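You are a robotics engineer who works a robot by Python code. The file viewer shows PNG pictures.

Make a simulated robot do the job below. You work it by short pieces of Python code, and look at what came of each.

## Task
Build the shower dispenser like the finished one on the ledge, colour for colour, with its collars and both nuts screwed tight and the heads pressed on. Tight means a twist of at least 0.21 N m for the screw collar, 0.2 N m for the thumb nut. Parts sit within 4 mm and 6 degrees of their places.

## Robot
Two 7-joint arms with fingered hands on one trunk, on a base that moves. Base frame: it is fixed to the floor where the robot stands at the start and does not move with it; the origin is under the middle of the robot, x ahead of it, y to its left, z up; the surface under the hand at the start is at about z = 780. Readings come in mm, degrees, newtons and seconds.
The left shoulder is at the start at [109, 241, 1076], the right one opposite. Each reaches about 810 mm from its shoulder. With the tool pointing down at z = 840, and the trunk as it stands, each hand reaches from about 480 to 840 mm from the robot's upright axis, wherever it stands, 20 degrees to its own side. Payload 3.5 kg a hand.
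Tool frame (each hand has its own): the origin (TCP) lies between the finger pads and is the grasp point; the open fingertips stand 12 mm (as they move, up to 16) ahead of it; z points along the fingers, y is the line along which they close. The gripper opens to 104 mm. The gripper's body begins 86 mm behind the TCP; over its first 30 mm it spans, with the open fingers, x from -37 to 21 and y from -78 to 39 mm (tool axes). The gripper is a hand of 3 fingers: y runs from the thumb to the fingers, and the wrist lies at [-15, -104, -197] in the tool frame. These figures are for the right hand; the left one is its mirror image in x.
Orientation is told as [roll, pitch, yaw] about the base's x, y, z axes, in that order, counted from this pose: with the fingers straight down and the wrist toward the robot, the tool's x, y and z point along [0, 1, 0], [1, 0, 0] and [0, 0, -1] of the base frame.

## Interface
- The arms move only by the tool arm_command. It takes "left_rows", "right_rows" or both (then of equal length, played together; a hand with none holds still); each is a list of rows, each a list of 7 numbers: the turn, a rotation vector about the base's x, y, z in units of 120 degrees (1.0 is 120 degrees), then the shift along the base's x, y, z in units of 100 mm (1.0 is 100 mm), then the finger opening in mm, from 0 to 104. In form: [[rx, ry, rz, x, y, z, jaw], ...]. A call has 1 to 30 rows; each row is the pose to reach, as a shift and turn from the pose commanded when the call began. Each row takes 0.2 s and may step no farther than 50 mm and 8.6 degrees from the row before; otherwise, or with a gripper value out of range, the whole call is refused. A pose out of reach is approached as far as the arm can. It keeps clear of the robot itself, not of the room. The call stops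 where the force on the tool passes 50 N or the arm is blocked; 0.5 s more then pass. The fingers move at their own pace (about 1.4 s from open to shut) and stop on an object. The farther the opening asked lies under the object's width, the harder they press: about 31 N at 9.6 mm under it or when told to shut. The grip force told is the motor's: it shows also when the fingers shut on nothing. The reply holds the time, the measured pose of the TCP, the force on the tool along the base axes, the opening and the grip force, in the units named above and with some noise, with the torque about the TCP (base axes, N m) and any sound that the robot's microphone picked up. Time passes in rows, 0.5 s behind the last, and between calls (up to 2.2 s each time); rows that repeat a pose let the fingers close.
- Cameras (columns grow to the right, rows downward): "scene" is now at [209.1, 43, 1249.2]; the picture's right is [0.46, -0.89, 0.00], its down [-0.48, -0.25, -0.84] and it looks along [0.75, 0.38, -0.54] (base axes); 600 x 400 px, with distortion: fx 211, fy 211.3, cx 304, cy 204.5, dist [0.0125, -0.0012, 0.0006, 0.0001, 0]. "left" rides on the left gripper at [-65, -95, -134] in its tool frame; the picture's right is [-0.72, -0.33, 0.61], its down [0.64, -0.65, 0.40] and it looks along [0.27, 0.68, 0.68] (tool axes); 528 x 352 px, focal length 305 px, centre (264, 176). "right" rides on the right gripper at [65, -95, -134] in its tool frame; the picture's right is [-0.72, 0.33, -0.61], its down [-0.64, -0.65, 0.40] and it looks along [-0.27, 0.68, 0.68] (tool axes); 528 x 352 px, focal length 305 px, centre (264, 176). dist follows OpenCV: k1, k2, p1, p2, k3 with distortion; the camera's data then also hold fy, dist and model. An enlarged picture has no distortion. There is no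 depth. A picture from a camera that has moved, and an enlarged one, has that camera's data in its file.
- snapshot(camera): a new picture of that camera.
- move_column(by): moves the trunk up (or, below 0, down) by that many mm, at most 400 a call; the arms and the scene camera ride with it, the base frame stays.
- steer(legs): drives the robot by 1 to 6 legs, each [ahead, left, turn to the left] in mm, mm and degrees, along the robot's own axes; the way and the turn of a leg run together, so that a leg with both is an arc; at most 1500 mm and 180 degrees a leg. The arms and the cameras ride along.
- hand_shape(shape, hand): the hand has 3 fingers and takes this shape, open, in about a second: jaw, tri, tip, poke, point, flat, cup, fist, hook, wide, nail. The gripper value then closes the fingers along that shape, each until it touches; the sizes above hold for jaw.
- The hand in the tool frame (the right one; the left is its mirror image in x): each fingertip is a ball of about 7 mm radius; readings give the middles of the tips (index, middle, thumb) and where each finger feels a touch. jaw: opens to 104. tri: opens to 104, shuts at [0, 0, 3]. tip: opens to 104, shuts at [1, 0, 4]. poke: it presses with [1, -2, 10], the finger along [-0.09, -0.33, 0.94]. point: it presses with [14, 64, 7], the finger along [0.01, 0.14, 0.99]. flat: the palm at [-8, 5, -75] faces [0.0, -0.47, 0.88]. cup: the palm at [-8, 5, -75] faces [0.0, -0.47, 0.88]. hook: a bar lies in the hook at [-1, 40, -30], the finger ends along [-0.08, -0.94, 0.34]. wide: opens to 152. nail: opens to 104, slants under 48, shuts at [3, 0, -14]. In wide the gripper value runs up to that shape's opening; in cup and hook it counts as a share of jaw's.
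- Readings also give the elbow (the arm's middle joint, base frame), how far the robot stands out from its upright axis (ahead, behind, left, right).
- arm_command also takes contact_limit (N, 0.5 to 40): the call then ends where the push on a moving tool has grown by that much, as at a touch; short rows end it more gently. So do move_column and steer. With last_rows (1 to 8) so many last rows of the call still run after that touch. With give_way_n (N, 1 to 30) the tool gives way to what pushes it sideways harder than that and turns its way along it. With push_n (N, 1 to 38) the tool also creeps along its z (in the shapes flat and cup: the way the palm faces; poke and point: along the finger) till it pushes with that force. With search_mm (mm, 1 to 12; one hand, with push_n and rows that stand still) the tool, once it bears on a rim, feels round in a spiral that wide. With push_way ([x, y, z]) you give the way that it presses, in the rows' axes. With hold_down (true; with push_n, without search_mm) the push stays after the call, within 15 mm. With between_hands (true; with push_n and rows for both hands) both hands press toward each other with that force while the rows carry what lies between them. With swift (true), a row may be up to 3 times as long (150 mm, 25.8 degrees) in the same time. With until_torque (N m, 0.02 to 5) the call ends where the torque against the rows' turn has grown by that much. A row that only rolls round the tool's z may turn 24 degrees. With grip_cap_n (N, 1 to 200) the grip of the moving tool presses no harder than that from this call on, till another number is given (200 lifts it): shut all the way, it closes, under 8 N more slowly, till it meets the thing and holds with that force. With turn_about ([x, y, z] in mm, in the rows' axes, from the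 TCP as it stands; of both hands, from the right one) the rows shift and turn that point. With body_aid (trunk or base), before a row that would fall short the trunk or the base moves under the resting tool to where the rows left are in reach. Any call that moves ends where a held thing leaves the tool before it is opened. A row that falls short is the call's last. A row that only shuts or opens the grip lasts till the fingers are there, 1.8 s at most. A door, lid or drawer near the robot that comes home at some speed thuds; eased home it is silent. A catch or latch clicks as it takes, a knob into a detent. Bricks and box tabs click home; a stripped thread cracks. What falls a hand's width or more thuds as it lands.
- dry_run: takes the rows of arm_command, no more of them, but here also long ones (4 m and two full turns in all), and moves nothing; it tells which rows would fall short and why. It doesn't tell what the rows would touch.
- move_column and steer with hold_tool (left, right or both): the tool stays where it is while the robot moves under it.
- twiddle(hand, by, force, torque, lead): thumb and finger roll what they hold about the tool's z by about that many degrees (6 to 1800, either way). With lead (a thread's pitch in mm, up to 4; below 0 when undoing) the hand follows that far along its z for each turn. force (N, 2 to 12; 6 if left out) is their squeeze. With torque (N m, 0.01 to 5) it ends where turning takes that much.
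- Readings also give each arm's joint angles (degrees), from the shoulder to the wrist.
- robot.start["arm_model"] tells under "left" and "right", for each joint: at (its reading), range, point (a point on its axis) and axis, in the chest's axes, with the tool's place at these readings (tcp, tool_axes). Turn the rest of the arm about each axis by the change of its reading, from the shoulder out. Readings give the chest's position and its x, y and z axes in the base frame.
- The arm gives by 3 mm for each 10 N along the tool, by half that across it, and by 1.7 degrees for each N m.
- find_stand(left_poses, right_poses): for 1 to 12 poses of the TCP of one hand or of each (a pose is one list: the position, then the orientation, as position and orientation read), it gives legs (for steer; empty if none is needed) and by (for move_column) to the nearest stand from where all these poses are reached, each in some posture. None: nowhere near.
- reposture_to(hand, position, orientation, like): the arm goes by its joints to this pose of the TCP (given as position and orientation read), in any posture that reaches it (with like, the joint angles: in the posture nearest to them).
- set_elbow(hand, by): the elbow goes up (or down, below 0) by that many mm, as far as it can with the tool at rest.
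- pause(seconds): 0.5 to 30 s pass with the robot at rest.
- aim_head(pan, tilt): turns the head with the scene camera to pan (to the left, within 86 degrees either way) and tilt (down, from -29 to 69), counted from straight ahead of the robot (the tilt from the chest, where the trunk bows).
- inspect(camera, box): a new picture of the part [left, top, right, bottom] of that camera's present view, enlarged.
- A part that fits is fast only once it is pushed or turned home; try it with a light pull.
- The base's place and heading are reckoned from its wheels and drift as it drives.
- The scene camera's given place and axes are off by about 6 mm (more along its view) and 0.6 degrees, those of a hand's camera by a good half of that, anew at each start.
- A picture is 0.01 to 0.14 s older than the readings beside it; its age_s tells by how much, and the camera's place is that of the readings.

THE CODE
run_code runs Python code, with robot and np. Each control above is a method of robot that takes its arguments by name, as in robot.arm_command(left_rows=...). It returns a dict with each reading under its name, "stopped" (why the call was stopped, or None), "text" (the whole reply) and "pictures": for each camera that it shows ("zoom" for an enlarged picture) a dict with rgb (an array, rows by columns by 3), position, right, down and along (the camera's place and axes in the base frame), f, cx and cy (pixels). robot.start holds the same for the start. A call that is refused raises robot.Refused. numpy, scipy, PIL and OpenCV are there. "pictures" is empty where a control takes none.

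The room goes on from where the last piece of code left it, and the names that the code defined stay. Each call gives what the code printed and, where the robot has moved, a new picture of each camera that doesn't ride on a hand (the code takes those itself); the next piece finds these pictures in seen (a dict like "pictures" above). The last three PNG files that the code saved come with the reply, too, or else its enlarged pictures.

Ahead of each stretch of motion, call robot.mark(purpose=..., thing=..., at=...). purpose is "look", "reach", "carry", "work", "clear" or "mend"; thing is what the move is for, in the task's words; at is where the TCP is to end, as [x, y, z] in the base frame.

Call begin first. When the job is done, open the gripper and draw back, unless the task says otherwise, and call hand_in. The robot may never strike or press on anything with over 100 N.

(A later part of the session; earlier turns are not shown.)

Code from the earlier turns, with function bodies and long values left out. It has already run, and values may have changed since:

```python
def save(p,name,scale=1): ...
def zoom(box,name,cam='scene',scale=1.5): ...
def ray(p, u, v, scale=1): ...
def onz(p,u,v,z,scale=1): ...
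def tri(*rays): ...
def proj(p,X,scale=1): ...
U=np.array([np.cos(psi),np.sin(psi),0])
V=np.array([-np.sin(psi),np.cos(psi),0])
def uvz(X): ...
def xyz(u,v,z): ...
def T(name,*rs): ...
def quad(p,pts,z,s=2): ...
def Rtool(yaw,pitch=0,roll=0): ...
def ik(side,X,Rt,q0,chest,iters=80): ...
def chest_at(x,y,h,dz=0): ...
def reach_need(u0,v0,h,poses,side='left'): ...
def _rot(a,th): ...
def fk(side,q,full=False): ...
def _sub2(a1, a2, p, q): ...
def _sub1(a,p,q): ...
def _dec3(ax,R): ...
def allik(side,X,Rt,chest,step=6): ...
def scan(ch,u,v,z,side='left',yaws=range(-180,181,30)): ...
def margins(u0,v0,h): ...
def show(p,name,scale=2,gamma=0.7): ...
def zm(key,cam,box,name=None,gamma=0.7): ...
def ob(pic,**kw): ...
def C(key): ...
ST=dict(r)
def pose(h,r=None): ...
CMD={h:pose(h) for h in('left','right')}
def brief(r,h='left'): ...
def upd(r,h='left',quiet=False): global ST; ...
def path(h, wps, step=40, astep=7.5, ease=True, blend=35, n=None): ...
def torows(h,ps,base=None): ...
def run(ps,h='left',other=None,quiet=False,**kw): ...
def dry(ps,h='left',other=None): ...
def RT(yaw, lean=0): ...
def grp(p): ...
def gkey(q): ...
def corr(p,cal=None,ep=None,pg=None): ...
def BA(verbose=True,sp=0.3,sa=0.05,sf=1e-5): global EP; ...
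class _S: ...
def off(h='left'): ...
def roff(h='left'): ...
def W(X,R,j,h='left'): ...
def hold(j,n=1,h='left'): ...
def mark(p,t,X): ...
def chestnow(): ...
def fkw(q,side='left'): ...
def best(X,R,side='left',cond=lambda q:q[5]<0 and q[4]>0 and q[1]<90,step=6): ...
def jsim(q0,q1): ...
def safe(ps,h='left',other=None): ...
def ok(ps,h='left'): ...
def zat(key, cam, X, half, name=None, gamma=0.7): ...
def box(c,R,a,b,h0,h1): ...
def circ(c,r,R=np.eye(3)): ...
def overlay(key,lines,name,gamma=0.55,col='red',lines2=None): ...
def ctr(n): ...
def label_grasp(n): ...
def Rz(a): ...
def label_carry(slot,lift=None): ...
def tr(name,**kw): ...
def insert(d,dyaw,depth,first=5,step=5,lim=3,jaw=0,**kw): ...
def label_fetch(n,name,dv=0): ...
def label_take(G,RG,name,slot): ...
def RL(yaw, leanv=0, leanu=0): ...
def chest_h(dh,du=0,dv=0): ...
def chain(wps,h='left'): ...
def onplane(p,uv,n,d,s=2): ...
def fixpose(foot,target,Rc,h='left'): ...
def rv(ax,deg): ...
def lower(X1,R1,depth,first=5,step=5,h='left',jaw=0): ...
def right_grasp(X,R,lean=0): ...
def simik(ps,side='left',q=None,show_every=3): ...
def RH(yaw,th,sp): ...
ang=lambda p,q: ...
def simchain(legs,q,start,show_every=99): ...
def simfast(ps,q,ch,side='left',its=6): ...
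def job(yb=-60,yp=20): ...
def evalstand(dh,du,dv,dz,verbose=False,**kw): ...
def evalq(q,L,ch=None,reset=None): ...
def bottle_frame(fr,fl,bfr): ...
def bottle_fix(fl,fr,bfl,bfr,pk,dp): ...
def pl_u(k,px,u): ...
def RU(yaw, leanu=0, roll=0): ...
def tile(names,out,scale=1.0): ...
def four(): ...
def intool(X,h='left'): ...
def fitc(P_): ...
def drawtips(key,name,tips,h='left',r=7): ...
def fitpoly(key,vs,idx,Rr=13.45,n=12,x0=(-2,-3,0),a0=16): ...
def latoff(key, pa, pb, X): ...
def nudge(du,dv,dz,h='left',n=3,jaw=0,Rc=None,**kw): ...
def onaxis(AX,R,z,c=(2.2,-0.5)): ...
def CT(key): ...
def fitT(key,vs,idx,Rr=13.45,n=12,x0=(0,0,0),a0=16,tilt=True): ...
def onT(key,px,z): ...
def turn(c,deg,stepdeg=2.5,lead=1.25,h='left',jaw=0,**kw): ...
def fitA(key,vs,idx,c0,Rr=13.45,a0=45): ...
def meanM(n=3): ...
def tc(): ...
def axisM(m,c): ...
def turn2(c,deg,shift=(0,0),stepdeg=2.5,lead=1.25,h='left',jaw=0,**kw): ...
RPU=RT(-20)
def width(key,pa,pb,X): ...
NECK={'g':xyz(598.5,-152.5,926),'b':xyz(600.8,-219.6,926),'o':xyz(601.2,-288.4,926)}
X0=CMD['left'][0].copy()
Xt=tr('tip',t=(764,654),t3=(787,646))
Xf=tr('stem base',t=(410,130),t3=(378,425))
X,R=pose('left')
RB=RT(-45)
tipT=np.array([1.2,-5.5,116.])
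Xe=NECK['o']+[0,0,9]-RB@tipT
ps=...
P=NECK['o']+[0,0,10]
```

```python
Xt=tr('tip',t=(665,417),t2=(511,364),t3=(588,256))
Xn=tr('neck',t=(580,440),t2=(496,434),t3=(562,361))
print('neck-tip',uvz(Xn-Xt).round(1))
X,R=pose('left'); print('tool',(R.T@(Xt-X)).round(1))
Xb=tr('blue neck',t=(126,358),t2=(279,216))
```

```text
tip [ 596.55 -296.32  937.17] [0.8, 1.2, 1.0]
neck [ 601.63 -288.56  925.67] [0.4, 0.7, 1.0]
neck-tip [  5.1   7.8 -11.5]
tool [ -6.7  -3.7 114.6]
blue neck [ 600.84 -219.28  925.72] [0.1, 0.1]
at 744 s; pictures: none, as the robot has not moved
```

```python
def feed(neck,tipT,topT,zs,R,jaw,dev):
    # keep the pump's axis, at the neck's height, on the neck's centre
    ps=[]
    for z in zs:
        s=np.clip((z-neck[2])/tipT[2],0,1); c=topT+(tipT-topT)*s
        X=neck-R@np.array([c[0],c[1],0.])+dev; X[2]=z; ps.append((X,R,jaw))
    return ps
Xm,Rm=pose('left'); dev=CMD['left'][0]-Xm; dev[2]=0; print(dev)
tipT=Rm.T@(Xt-Xm); topT=np.array([0.5,0.0,0]); NO=Xn.copy()
# offsets in the measured tool axes
dR=RB.T@Rm; tipC=dR@tipT
ps=feed(NO,tipC,topT,[1047,1043,1038,1030,1020,1008,996,984,974,967],RB,5,dev)
ps=[(CMD['left'][0]*0.45+ps[0][0]*0.55,RB,5)]+ps
print([uvz(p[0]).round(1) for p in ps])
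r=run(safe(ps),contact_limit=3)
P=NO+[0,0,15]
zat('t','scene',P,55,'z1.png'); zat('t2','right',P,55,'z2.png'); zat('t3','left',P,45,'z3.png')
```

```text
[0.13 0.64 0.  ]
[array([ 607. , -288.9, 1048.8]), array([ 609.3, -285.4, 1047. ]), array([ 609.3, -285.4, 1043. ]), array([ 609.2, -285.4, 1038. ]), array([ 608.6, -285.6, 1030. ]), array([ 608. , -285.9, 1020. ]), array([ 607.1, -286.2, 1008. ]), array([ 606.3, -286.5,  996. ]), array([ 605.5, -286.8,  984. ]), array([ 604.8, -287.1,  974. ]), array([ 604.4, -287.3,  967. ])]
t 750.2 left uvz [ 604.3 -289.   967.5] rpy [0.2, 0.1, -29.0] F [-0.3  0.5  0. ] M [ 0.03 -0.02  0.04] gap 8.2 grip 7.9 stop: None
    left_touch: [[-5.0, 6.7, 2.8], [4.6, 7.1, 3.7], [-0.1, -6.3, 0.5]]
    left joints allow a turn about the tool's z of: [90.0, -110.0]
at 752 s; pictures: scene, z1.png, z2.png, z3.png
```

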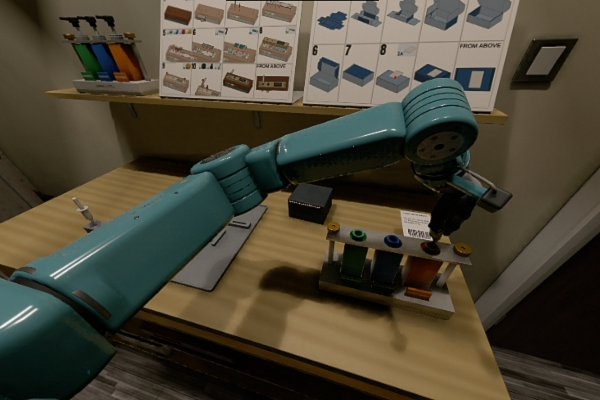

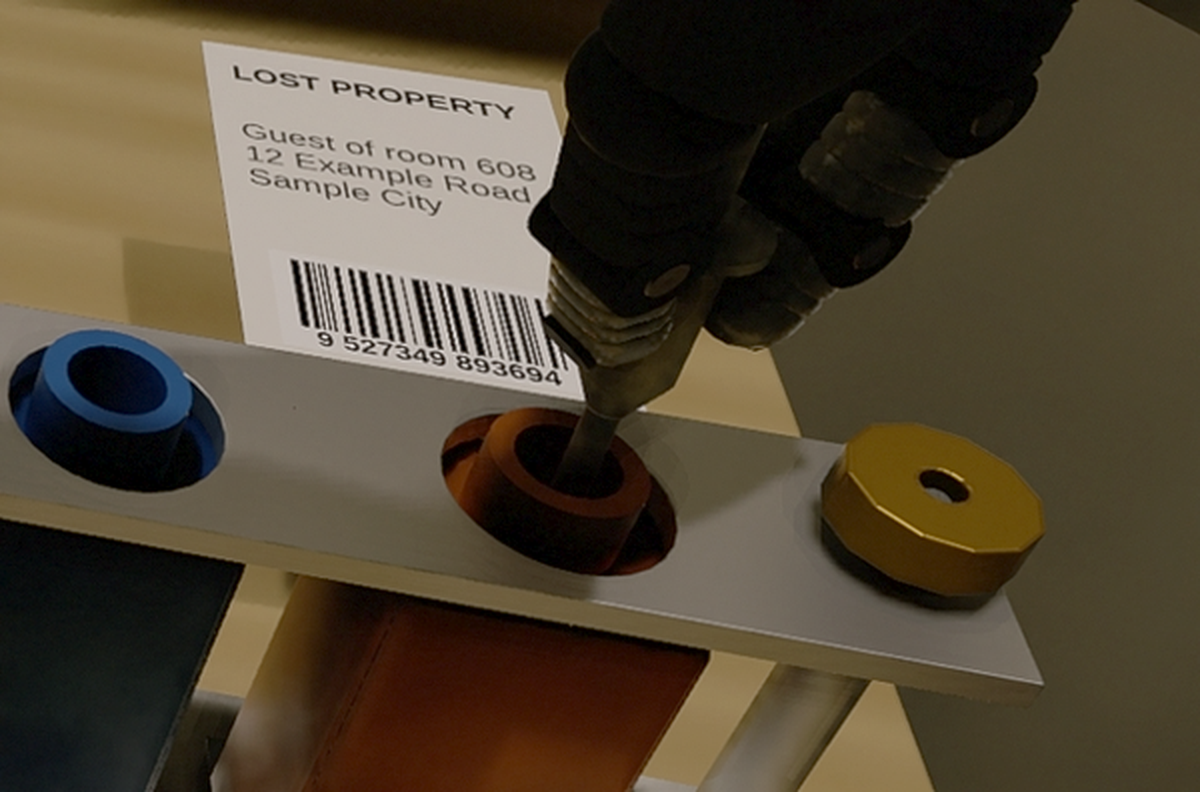

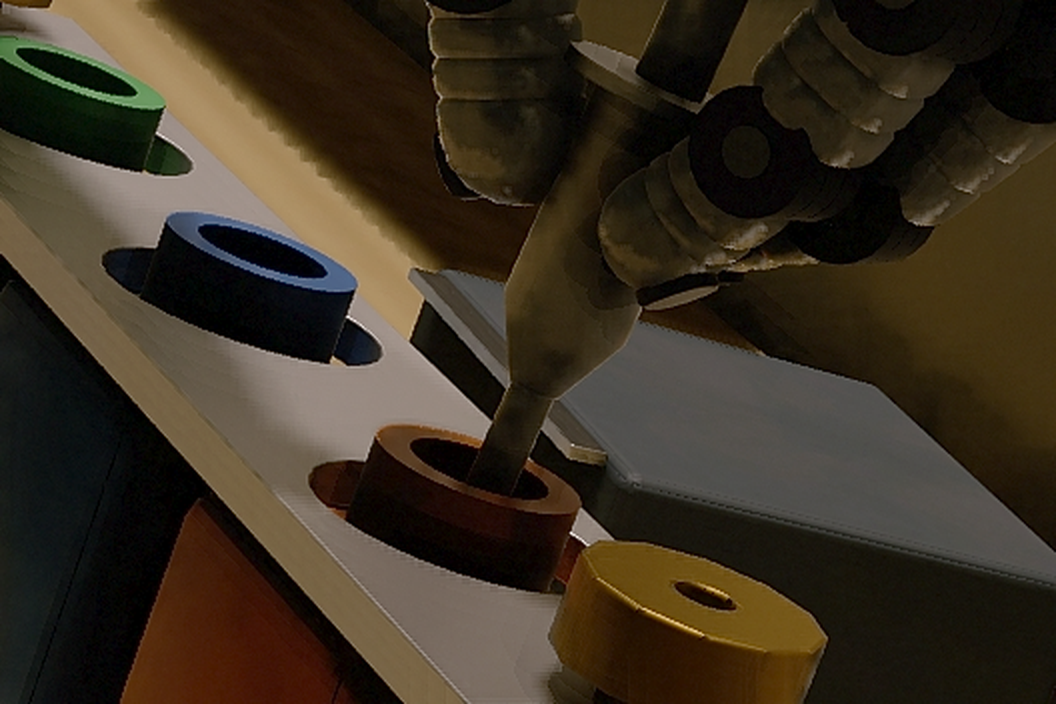

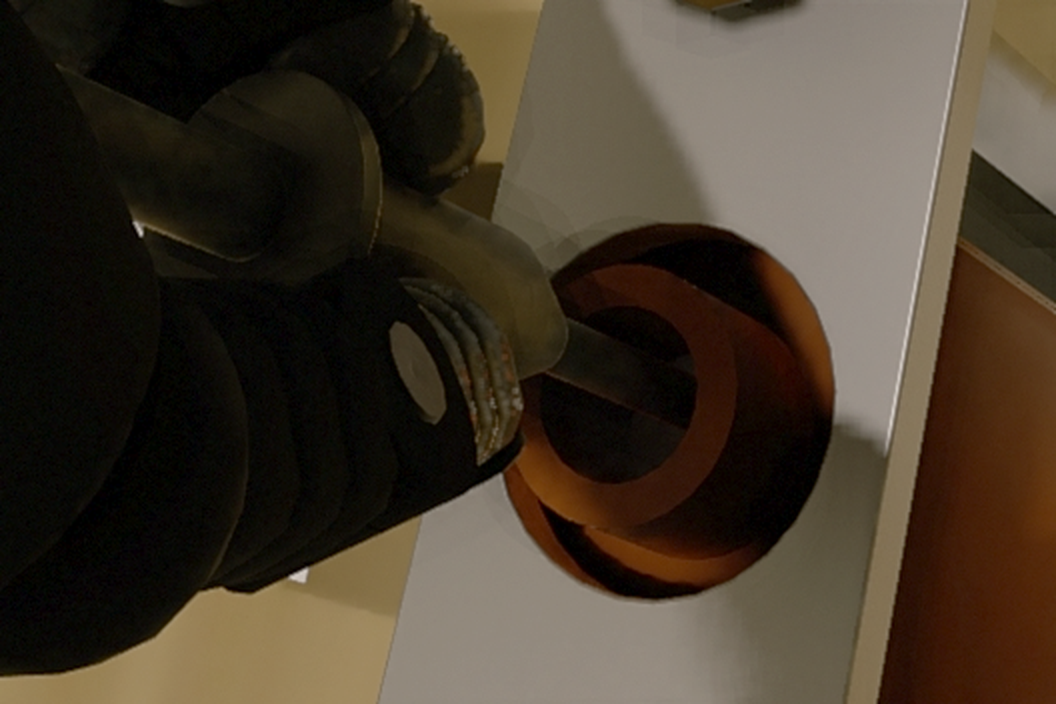

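```python
Xc=tr('cone end',t=(604,412),t2=(533,390)); print(uvz(NO-Xc))
X0=CMD['left'][0].copy(); d=-2.6*U+1.9*V
ps=[(X0+d*s+[0,0,dz],RB,5) for s,dz in((0.5,-2),(0.9,-6),(1,-11),(1,-16),(1,-20),(1,-24),(1,-26.5))]
r=run(safe(ps),contact_limit=3)
P=NO+[0,0,15]
zat('t','scene',P,55,'z1.png'); zat('t2','right',P,55,'z2.png',0.55)
```

```text
cone end [ 602.76 -290.14  936.69] [0.3, 0.3]
[ -1.13   1.59 -11.01]
t 755.7 left uvz [ 602.8 -285.4  940.3] rpy [0.2, 0.1, -29.0] F [ 0.2 -0.7 -0.2] M [-0.02  0.01  0.01] gap 8.8 grip 7.7 stop: None
    left_touch: [[-5.0, 7.2, 1.8], [6.4, 7.1, 3.2], [0.8, -4.9, 0.8]]
    left joints allow a turn about the tool's z of: [100.0, -110.0]
at 757 s; pictures: scene, z1.png, z2.png
```

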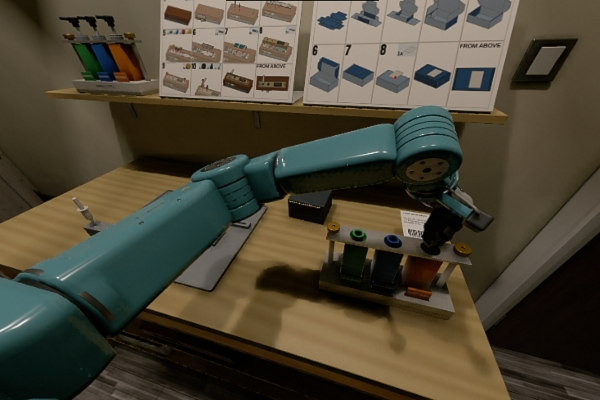

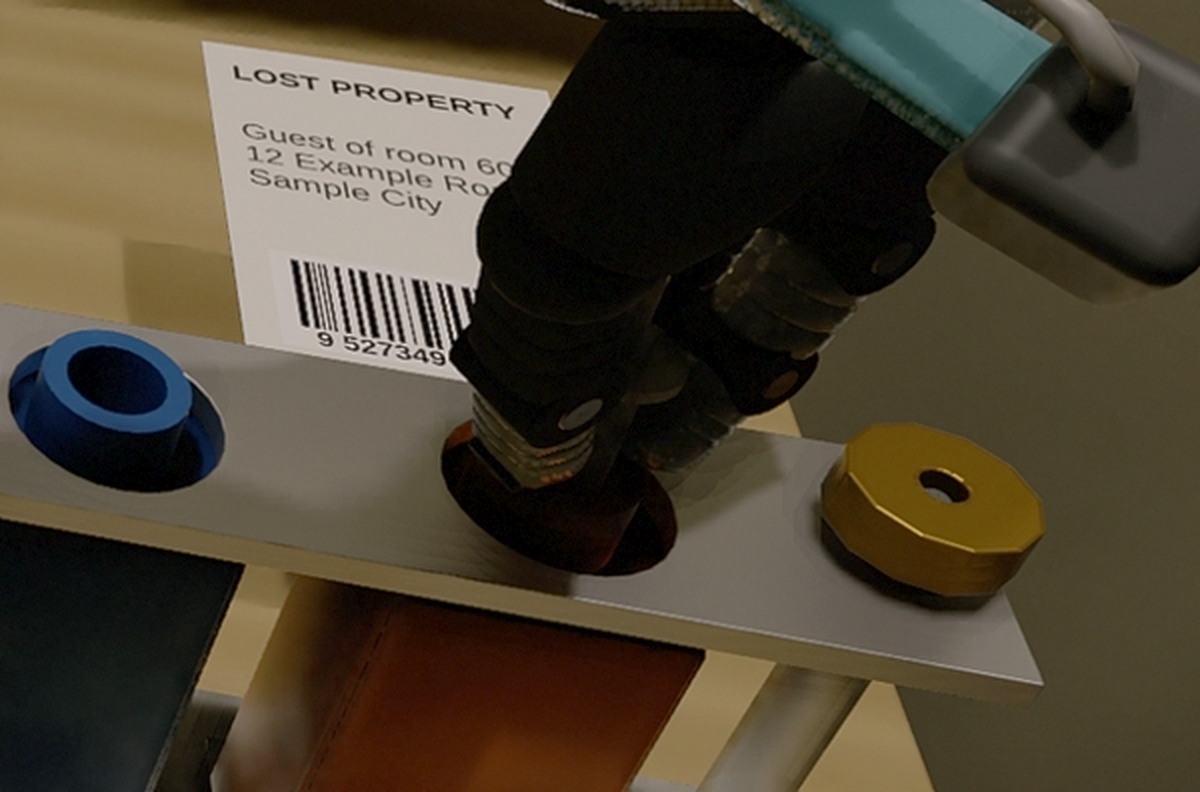

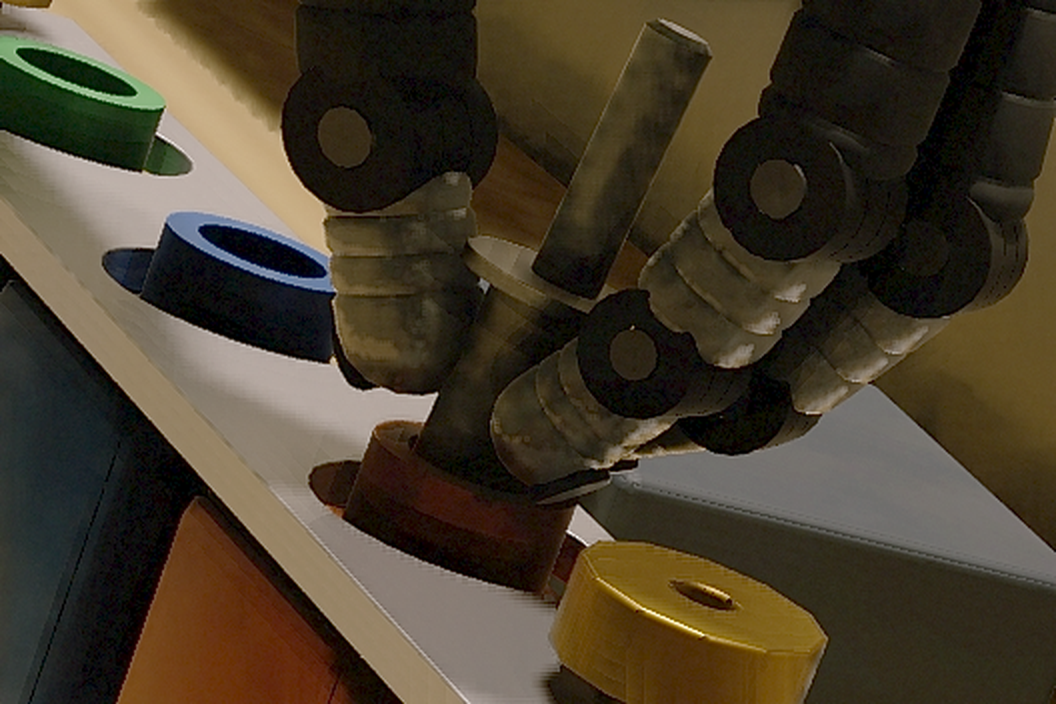

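```python
X0=CMD['left'][0].copy()
mark('clear','pump',X0+[0,0,55])
ps=[(X0,RB,16),(X0,RB,26),(X0,RB,34),(X0,RB,34),(X0+[0,0,6],RB,34),(X0+[0,0,20],RB,34),(X0+[0,0,40],RB,34),(X0+[0,0,55],RB,34)]
r=run(safe(ps))
P=NO+[0,0,15]
zat('t','scene',P,55,'z1.png'); zat('t2','right',P,55,'z2.png',0.55)
```

```text
t 760.0 left uvz [ 601.  -286.4  997.5] rpy [0.1, 0.1, -29.0] F [ 0.2  0.5 -0.5] M [0.01 0.04 0.02] gap 32.8 grip 0.0 stop: None
    left joints allow a turn about the tool's z of: [90.0, -110.0]
at 761 s; pictures: scene, z1.png, z2.png
```

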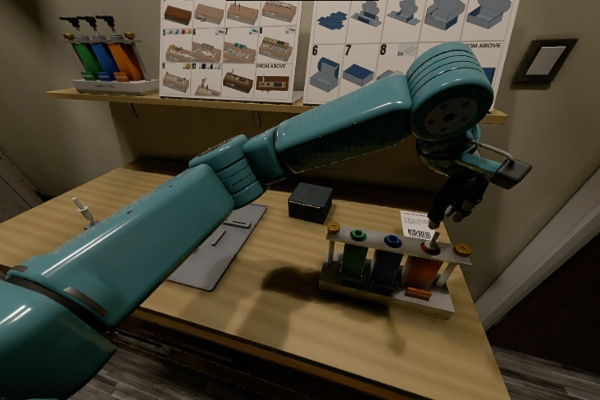

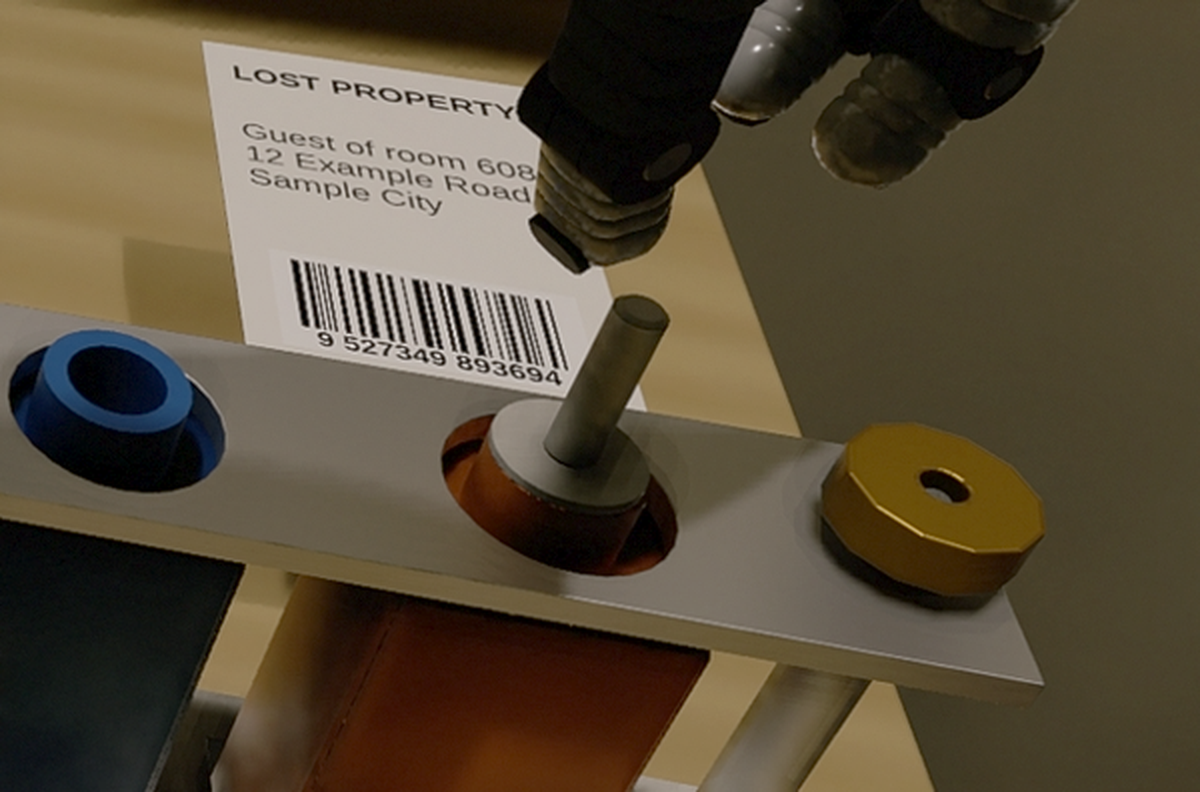

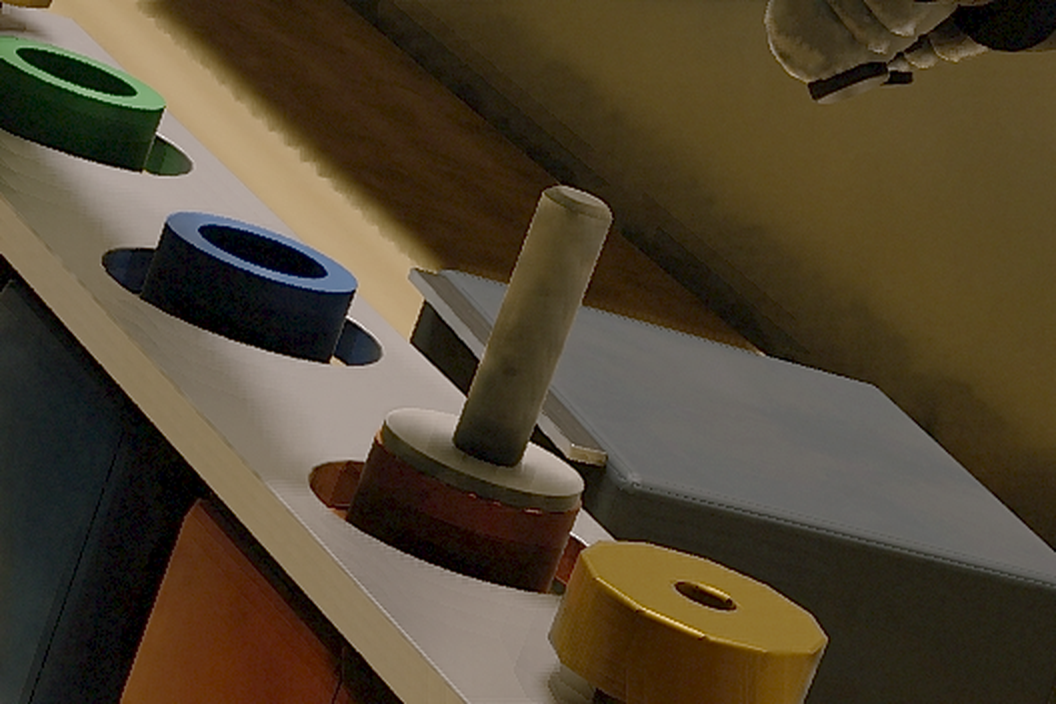

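```python
SO=tr('stem top o',t=(640,312),t2=(577,202)); tr('stem base',t=(577,447),t2=(488,447))
A1=xyz(524.0,521.4,960)
Xa=onaxis(A1,RPU,960,(0,1))
mark('reach','pump',onaxis(A1,RPU,902,(0,1)))
ps=path('left',[(xyz(585,-100,1010),RT(-42),34),(xyz(530,420,1000),RT(-22),34),(Xa+[0,0,25],RPU,34),(Xa,RPU,34)],step=45,blend=30)
print(len(ps)); r=run(safe(ps))
P=xyz(524,521,930)
zat('t','scene',P,55,'z1.png'); zat('t2','right',P,55,'z2.png',0.6); zat('t3','left',P,45,'z3.png')
```

```text
stem top o [ 601.39 -287.55  958.96] [0.0, 0.0]
stem base [ 601.35 -288.38  928.72] [0.3, 0.3]
21
t 765.5 left uvz [521.3 520.5 959.3] rpy [-0.2, 0.1, -4.1] F [-0.5  0.7  0.1] M [ 0.02  0.04 -0.01] gap 33.0 grip 0.2 stop: None
    left joints allow a turn about the tool's z of: [10.0, -150.0]
at 767 s; pictures: scene, z1.png, z2.png, z3.png
```

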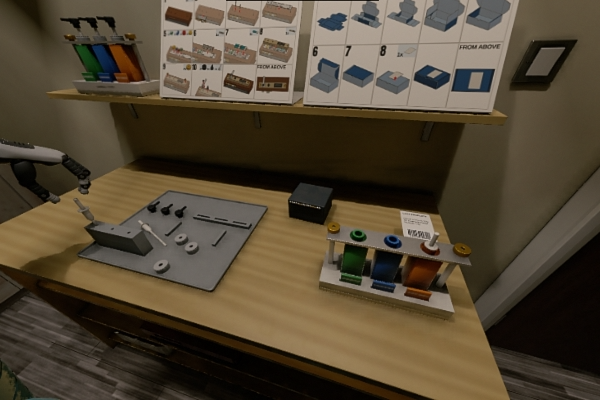

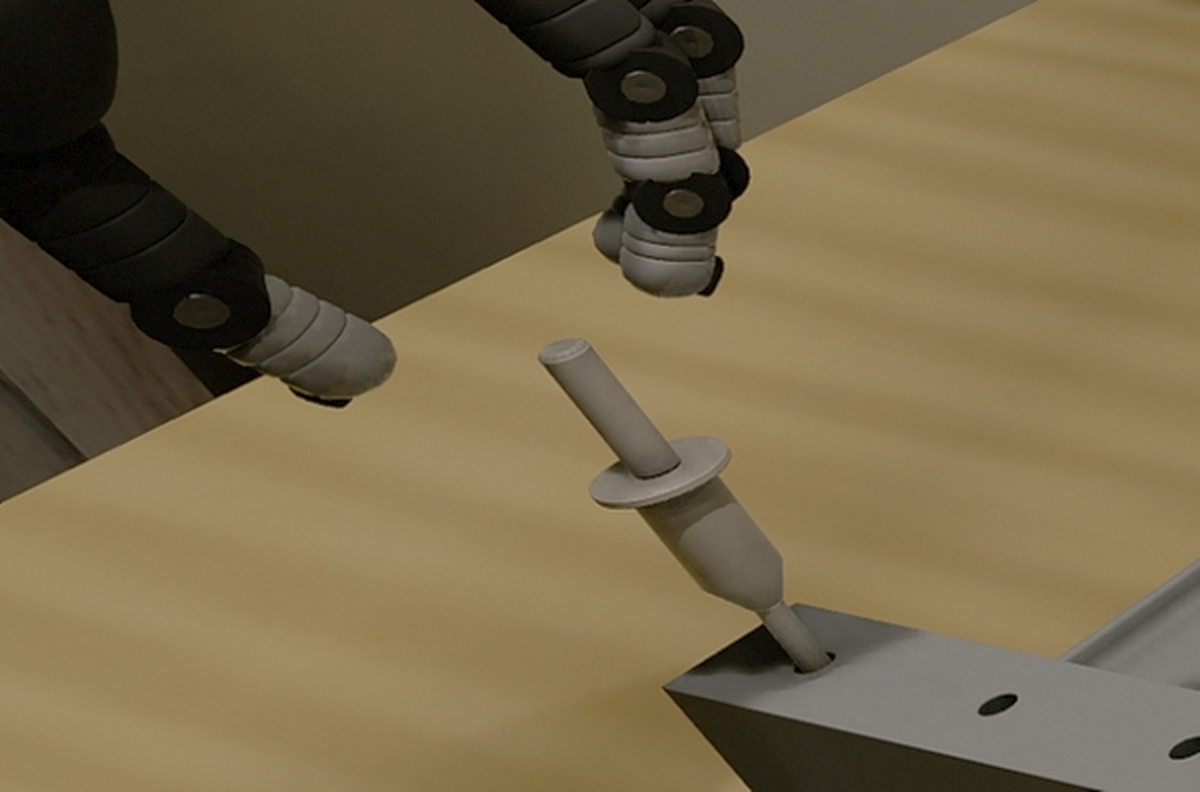

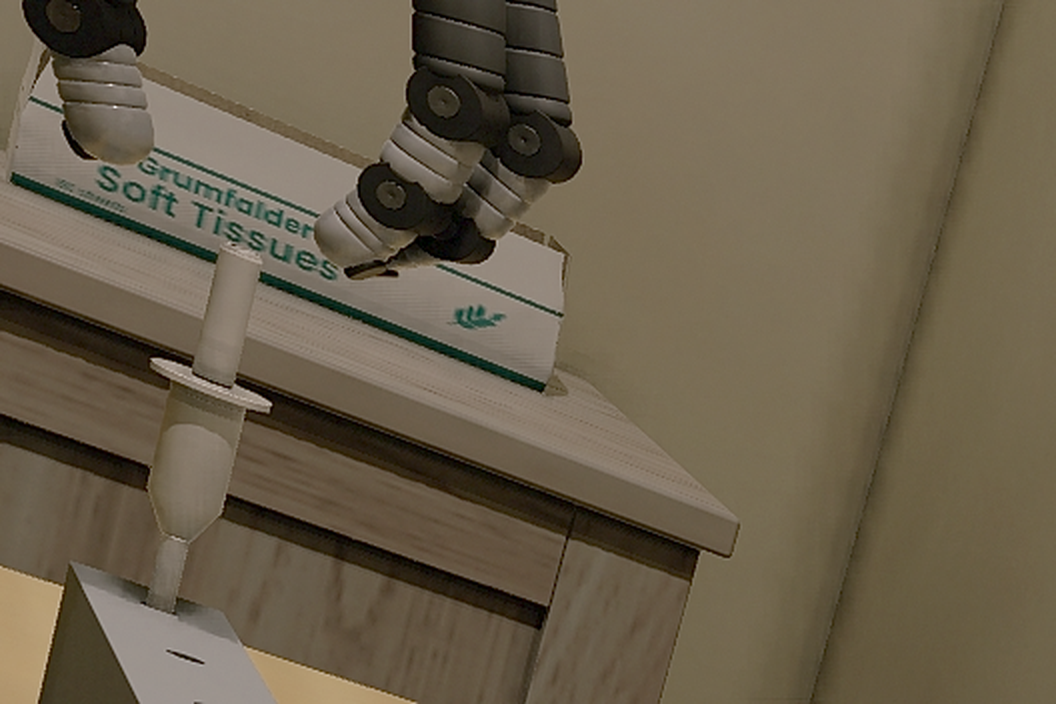

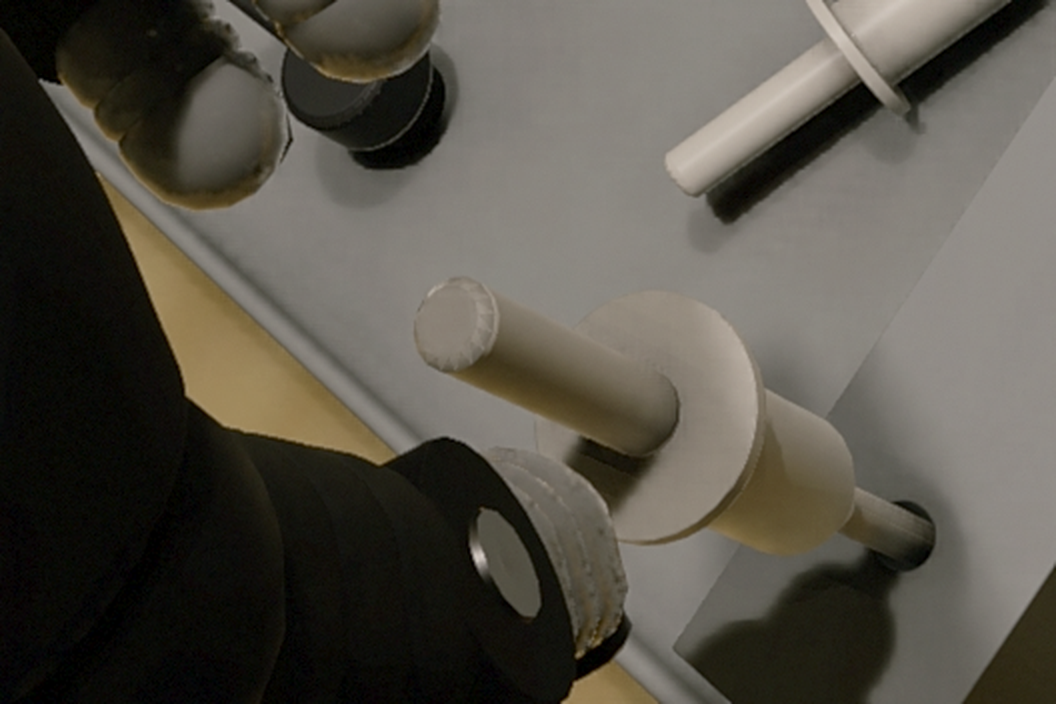

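```python
Xs=tr('stem top',t=(564,350),t2=(241,251),t3=(453,325))
Xf=tr('flange',t=(659,469),t2=(211,381),t3=(646,413))
X,R=pose('left'); print('tool',(R.T@(Xs-X)).round(1),(R.T@(Xf-X)).round(1))
print(onT('t3',(453,325),X[2]-Xs[2]).round(1),onT('t3',(646,413),X[2]-Xf[2]).round(1)); print(ST['left_fingertips']); print(uvz(CMD['left'][0]))
```

```text
stem top [523.66 521.29 941.29] [1.1, 1.1, 0.4]
flange [523.48 521.02 910.13] [1.0, 1.0, 0.2]
tool [ 1.6  1.9 18. ] [ 1.4  1.9 49.2]
[ 1.  -0.4 18. ] [ 0.7 -0.3 49.2]
[[-9.2, 24.2, 3.9], [9.3, 24.9, 4.4], [0.3, -25.0, 3.2]]
[523.06 521.74 960.  ]
at 767 s; pictures: none, as the robot has not moved
```

```python
X0=CMD['left'][0].copy(); X1=X0+RPU@np.array([0.5,0,0]); X1[2]=901.8
ps=[(X0+(X1-X0)*s,RPU,j) for s,j in((0.15,34),(0.42,34),(0.7,34),(0.9,34),(1,32))]
r=run(safe(ps)); print(ST['left_fingertips'])
ps=[(X1,RPU,j) for j in(24,24,17,17,12,12,8.5,8.5,5,5)]
r=run(safe(ps),grip_cap_n=8); print(ST['left_fingertips'])
P=xyz(524,521,905)
zat('t','scene',P,55,'z1.png'); zat('t3','left',P,45,'z3.png')
```

```text
t 770.2 left uvz [523.4 521.4 902.9] rpy [-0.1, 0.1, -4.0] F [-0.9  0.2  0. ] M [-0.    0.02  0.  ] gap 32.2 grip 0.1 stop: None
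    left joints allow a turn about the tool's z of: [20.0, -150.0]
[[-9.2, 23.3, 4.1], [9.3, 23.9, 4.6], [-0.1, -23.5, 2.9]]
t 774.0 left uvz [523.4 521.2 903. ] rpy [-0.1, 0.1, -4.0] F [ 0.5 -0.5 -0.8] M [-0.02 -0.03  0.  ] gap 9.3 grip 8.4 stop: None
    left_mean force: [0.11, 0.08, 0.06]
    left_touch: [[-4.1, 8.0, 0.4], [5.4, 7.9, 3.4], [1.1, -6.9, -1.3]]
    right_mean force: [-0.09, 0.09, 0.03]
    left joints allow a turn about the tool's z of: [20.0, -150.0]
[[-9.2, 9.5, 3.9], [10.3, 11.9, 3.7], [-0.1, -11.1, 3.0]]
at 775 s; pictures: scene, z1.png, z3.png
```

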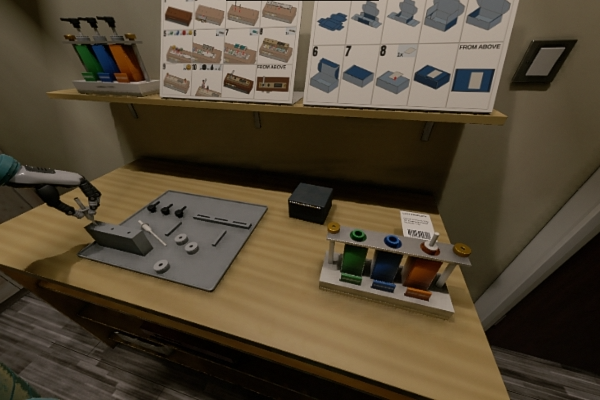

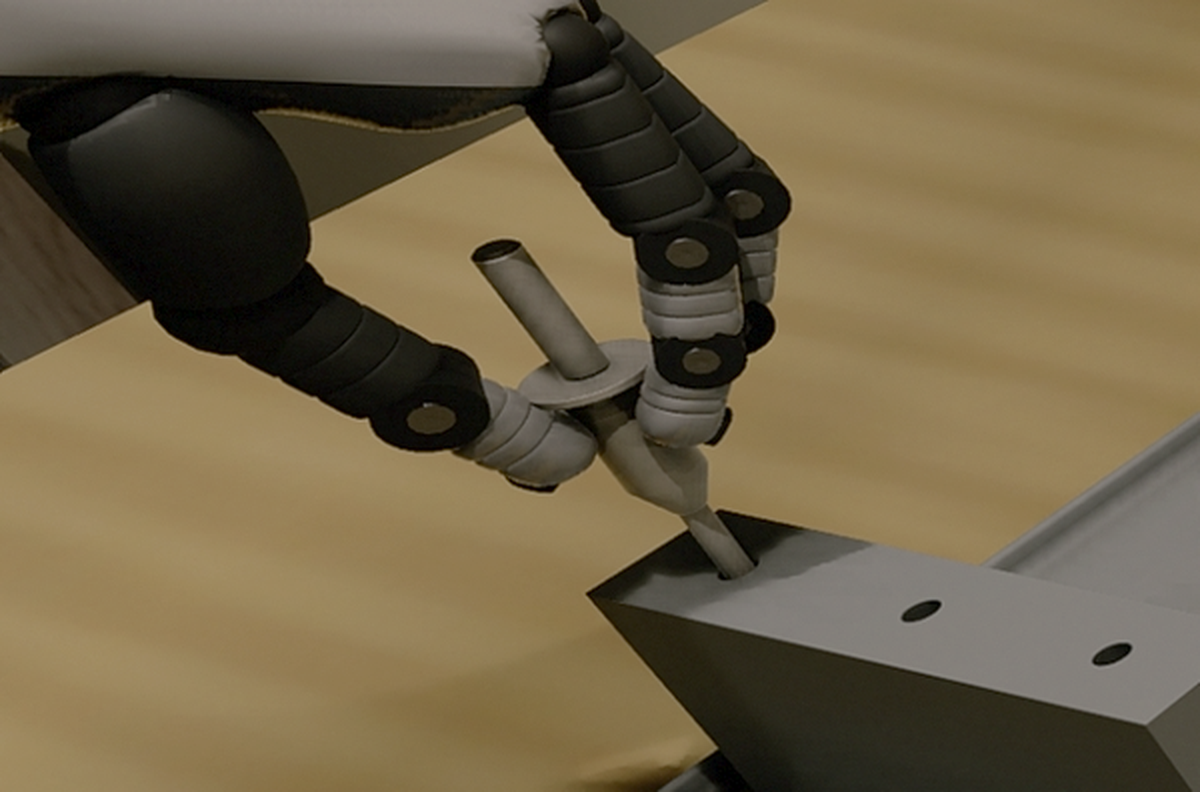

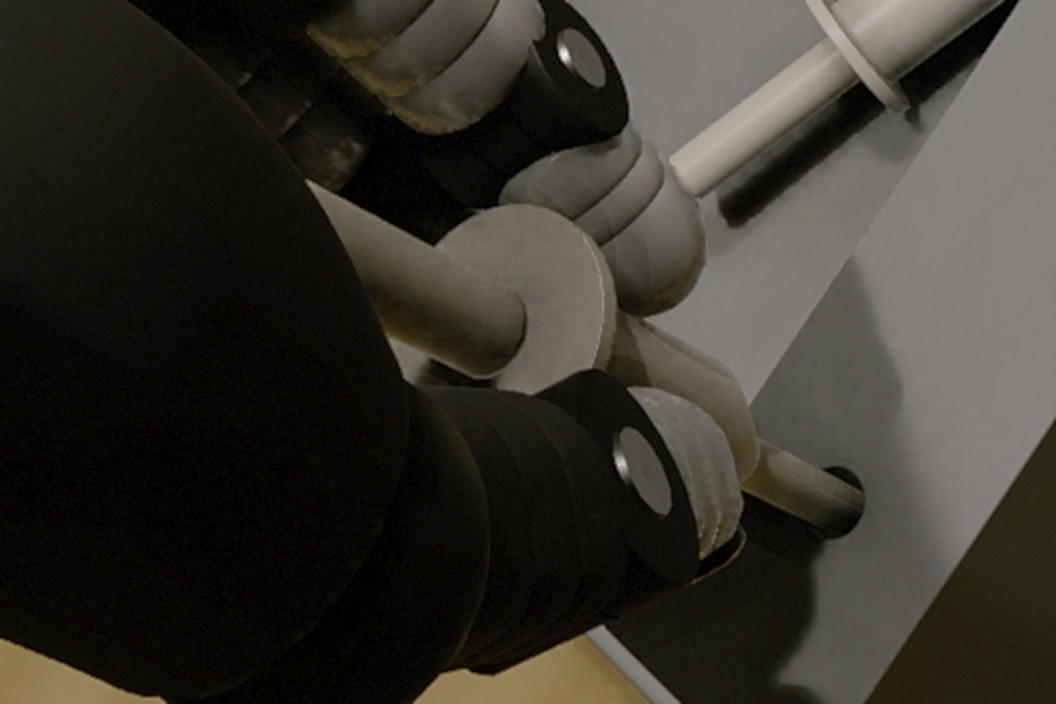

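```python
NB=xyz(600.8,-219.3,925.7)
tipT=np.array([-2,-3.5,115.5])
Xe=NB+[0,0,10]-RB@tipT
mark('carry','pump',NB+[0,0,15])
X0=CMD['left'][0].copy()
ps1=[(X0+[0,0,dz],RPU,5) for dz in (3,9,18,30,44,60,78)]
sv=CMD['left']; CMD['left']=(ps1[-1][0],RPU)
ps2=path('left',[(X0+[0,0,118],RPU,5),(xyz(545,350,1055),RT(-25),5),(xyz(590,0,1075),RT(-42),5),(Xe+[0,0,22],RB,5),(Xe,RB,5)],step=41,blend=26)
CMD['left']=sv
ps=ps1+ps2; print(len(ps)); print([uvz(p[0]).round() for p in ps[5:13]])
if len(ps)>30: ps=[ps[0]]+ps[2:] 
print(len(ps))
```

```text
29
[array([523., 522., 962.]), array([523., 522., 980.]), array([523., 522., 996.]), array([ 525.,  507., 1021.]), array([ 530.,  469., 1031.]), array([ 535.,  430., 1039.]), array([ 540.,  392., 1046.]), array([ 545.,  353., 1054.])]
29
at 775 s; pictures: none, as the robot has not moved
```

```python
r=run(safe(ps))
P=NB+[0,0,10]
zat('t','scene',P,45,'z1.png'); zat('t2','right',P,45,'z2.png'); zat('t3','left',P,45,'z3.png')
```

```text
t 783.2 left uvz [ 604.4 -222.  1051.1] rpy [-0.1, 0.2, -29.0] F [ 0.5 -0.3  0.6] M [-0.03 -0.02 -0.01] gap 8.8 grip 8.1 stop: None
    left_touch: [[-5.4, 8.1, 0.1], [5.9, 8.3, 3.1], [1.1, -6.5, -0.8]]
    left joints allow a turn about the tool's z of: [100.0, -130.0]
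at 785 s; pictures: scene, z1.png, z2.png, z3.png
```

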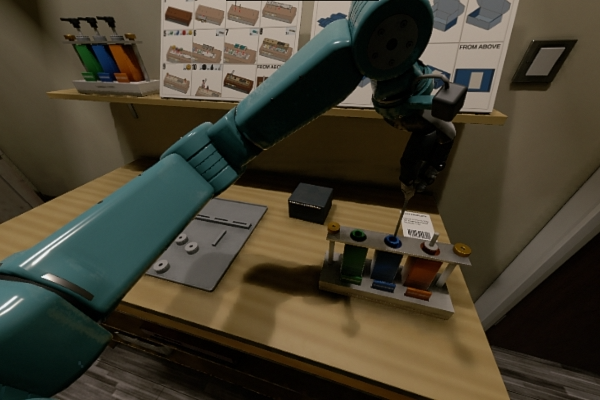

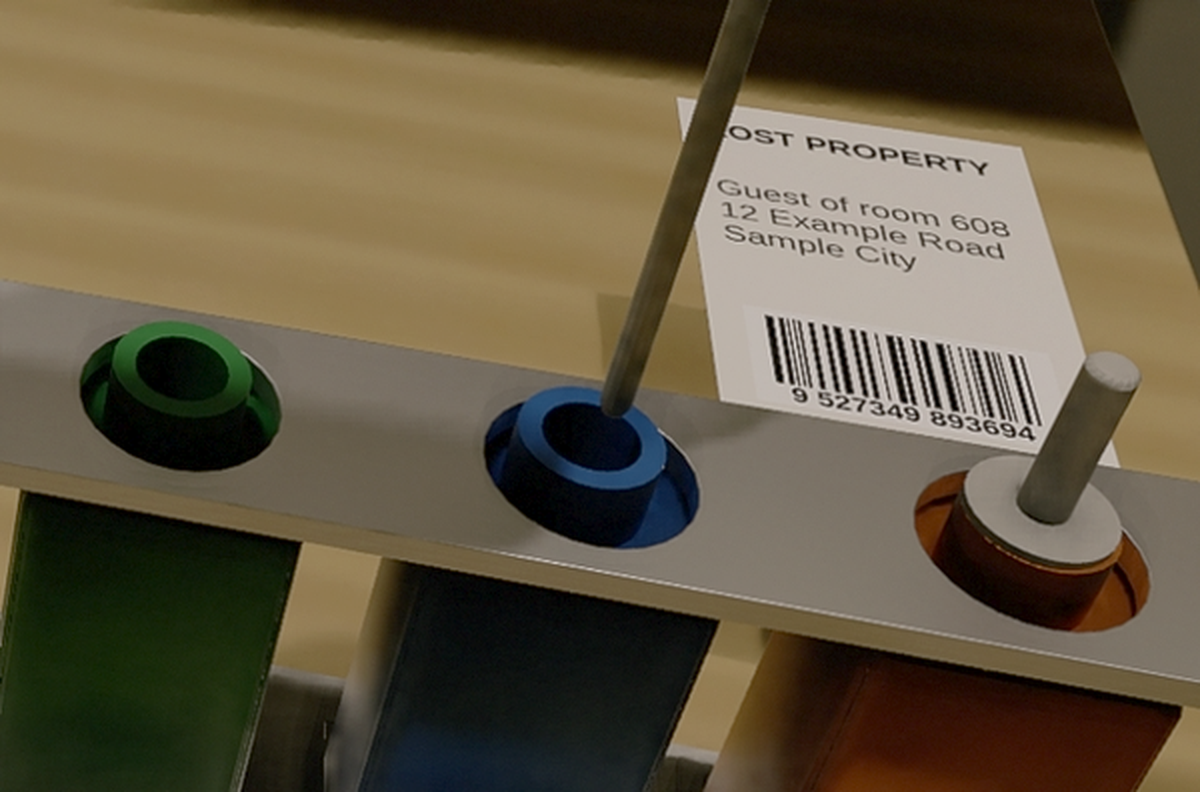

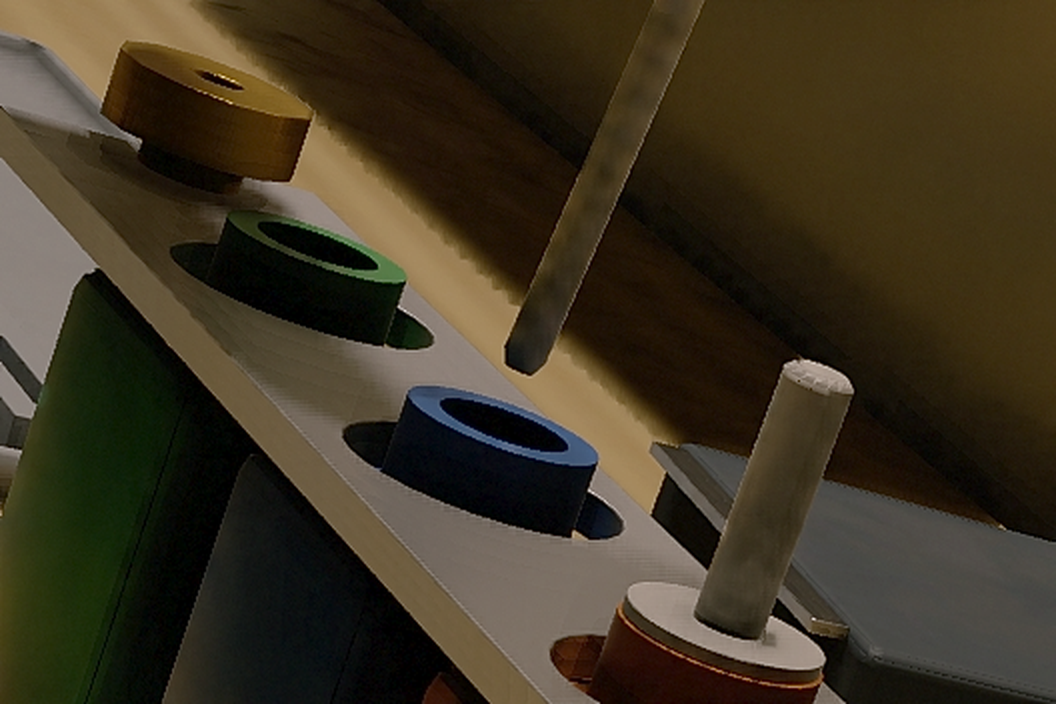

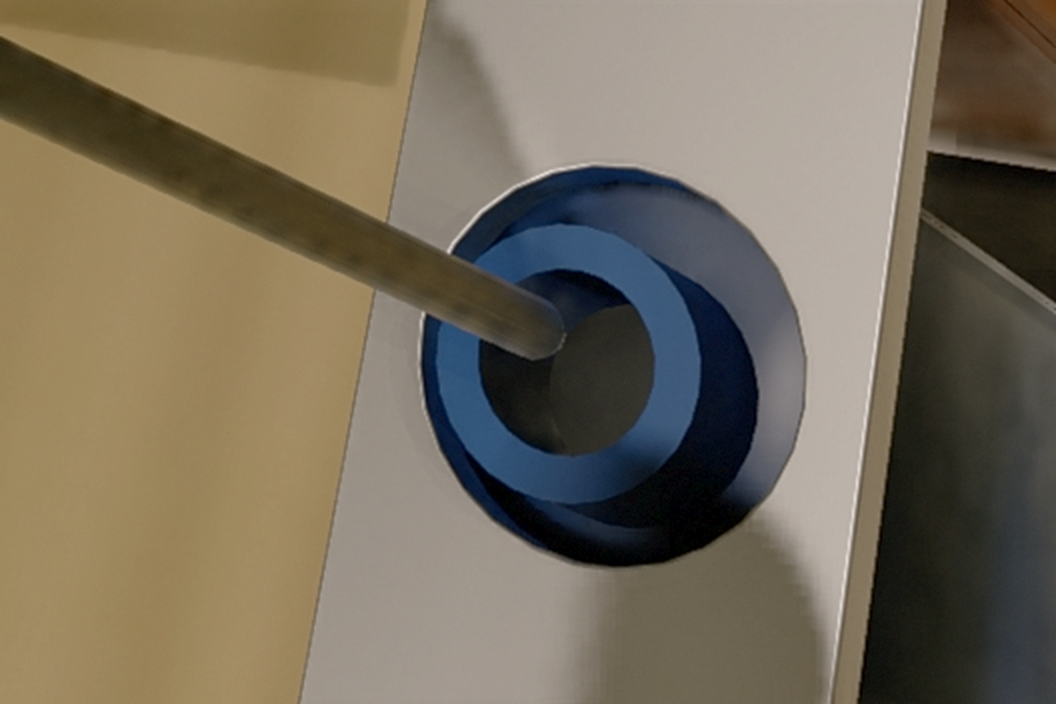

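```python
Xt=tr('tip',t=(616,405),t2=(523,361),t3=(542,331))
NB=tr('neck',t=(592,437),t2=(502,426),t3=(567,363))
print('neck-tip',uvz(NB-Xt).round(1))
Xm,Rm=pose('left'); dev=CMD['left'][0]-Xm; dev[2]=0
tipC=RB.T@(Xt-Xm); topT=np.array([0.8,0.3,0]); print(tipC,dev)
ps=feed(NB,tipC,topT,[1048,1043,1037,1028,1016,1004,992,980,970,962,956,950,945,942],RB,5,dev)
print([uvz(p[0]).round(1) for p in ps[::3]])
r=run(safe(ps),contact_limit=3)
P=NB+[0,0,15]
zat('t','scene',P,55,'z1.png'); zat('t2','right',P,55,'z2.png',0.55)
```

```text
tip [ 599.83 -221.39  935.09] [0.2, 0.3, 0.4]
neck [ 600.92 -219.91  925.88] [0.1, 0.5, 0.5]
neck-tip [ 1.1  1.5 -9.2]
[ -2.83  -3.63 116.01] [-0.17  1.61  0.  ]
[array([ 605.8, -218.9, 1048. ]), array([ 605.1, -218.9, 1028. ]), array([ 603.5, -218.8,  992. ]), array([ 602.1, -218.7,  962. ]), array([ 601.3, -218.7,  945. ])]
t 791.8 left uvz [ 599.7 -220.2  942.3] rpy [-0.2, 0.1, -29.0] F [ 0.6  0.4 -0.8] M [0.01 0.01 0.01] gap 9.2 grip 8.3 stop: None
    left_touch: [[-4.3, 6.5, 0.9], [6.1, 8.1, 2.8], [0.6, -5.2, 1.8]]
    left joints allow a turn about the tool's z of: [120.0, -150.0]
at 793 s; pictures: scene, z1.png, z2.png
```

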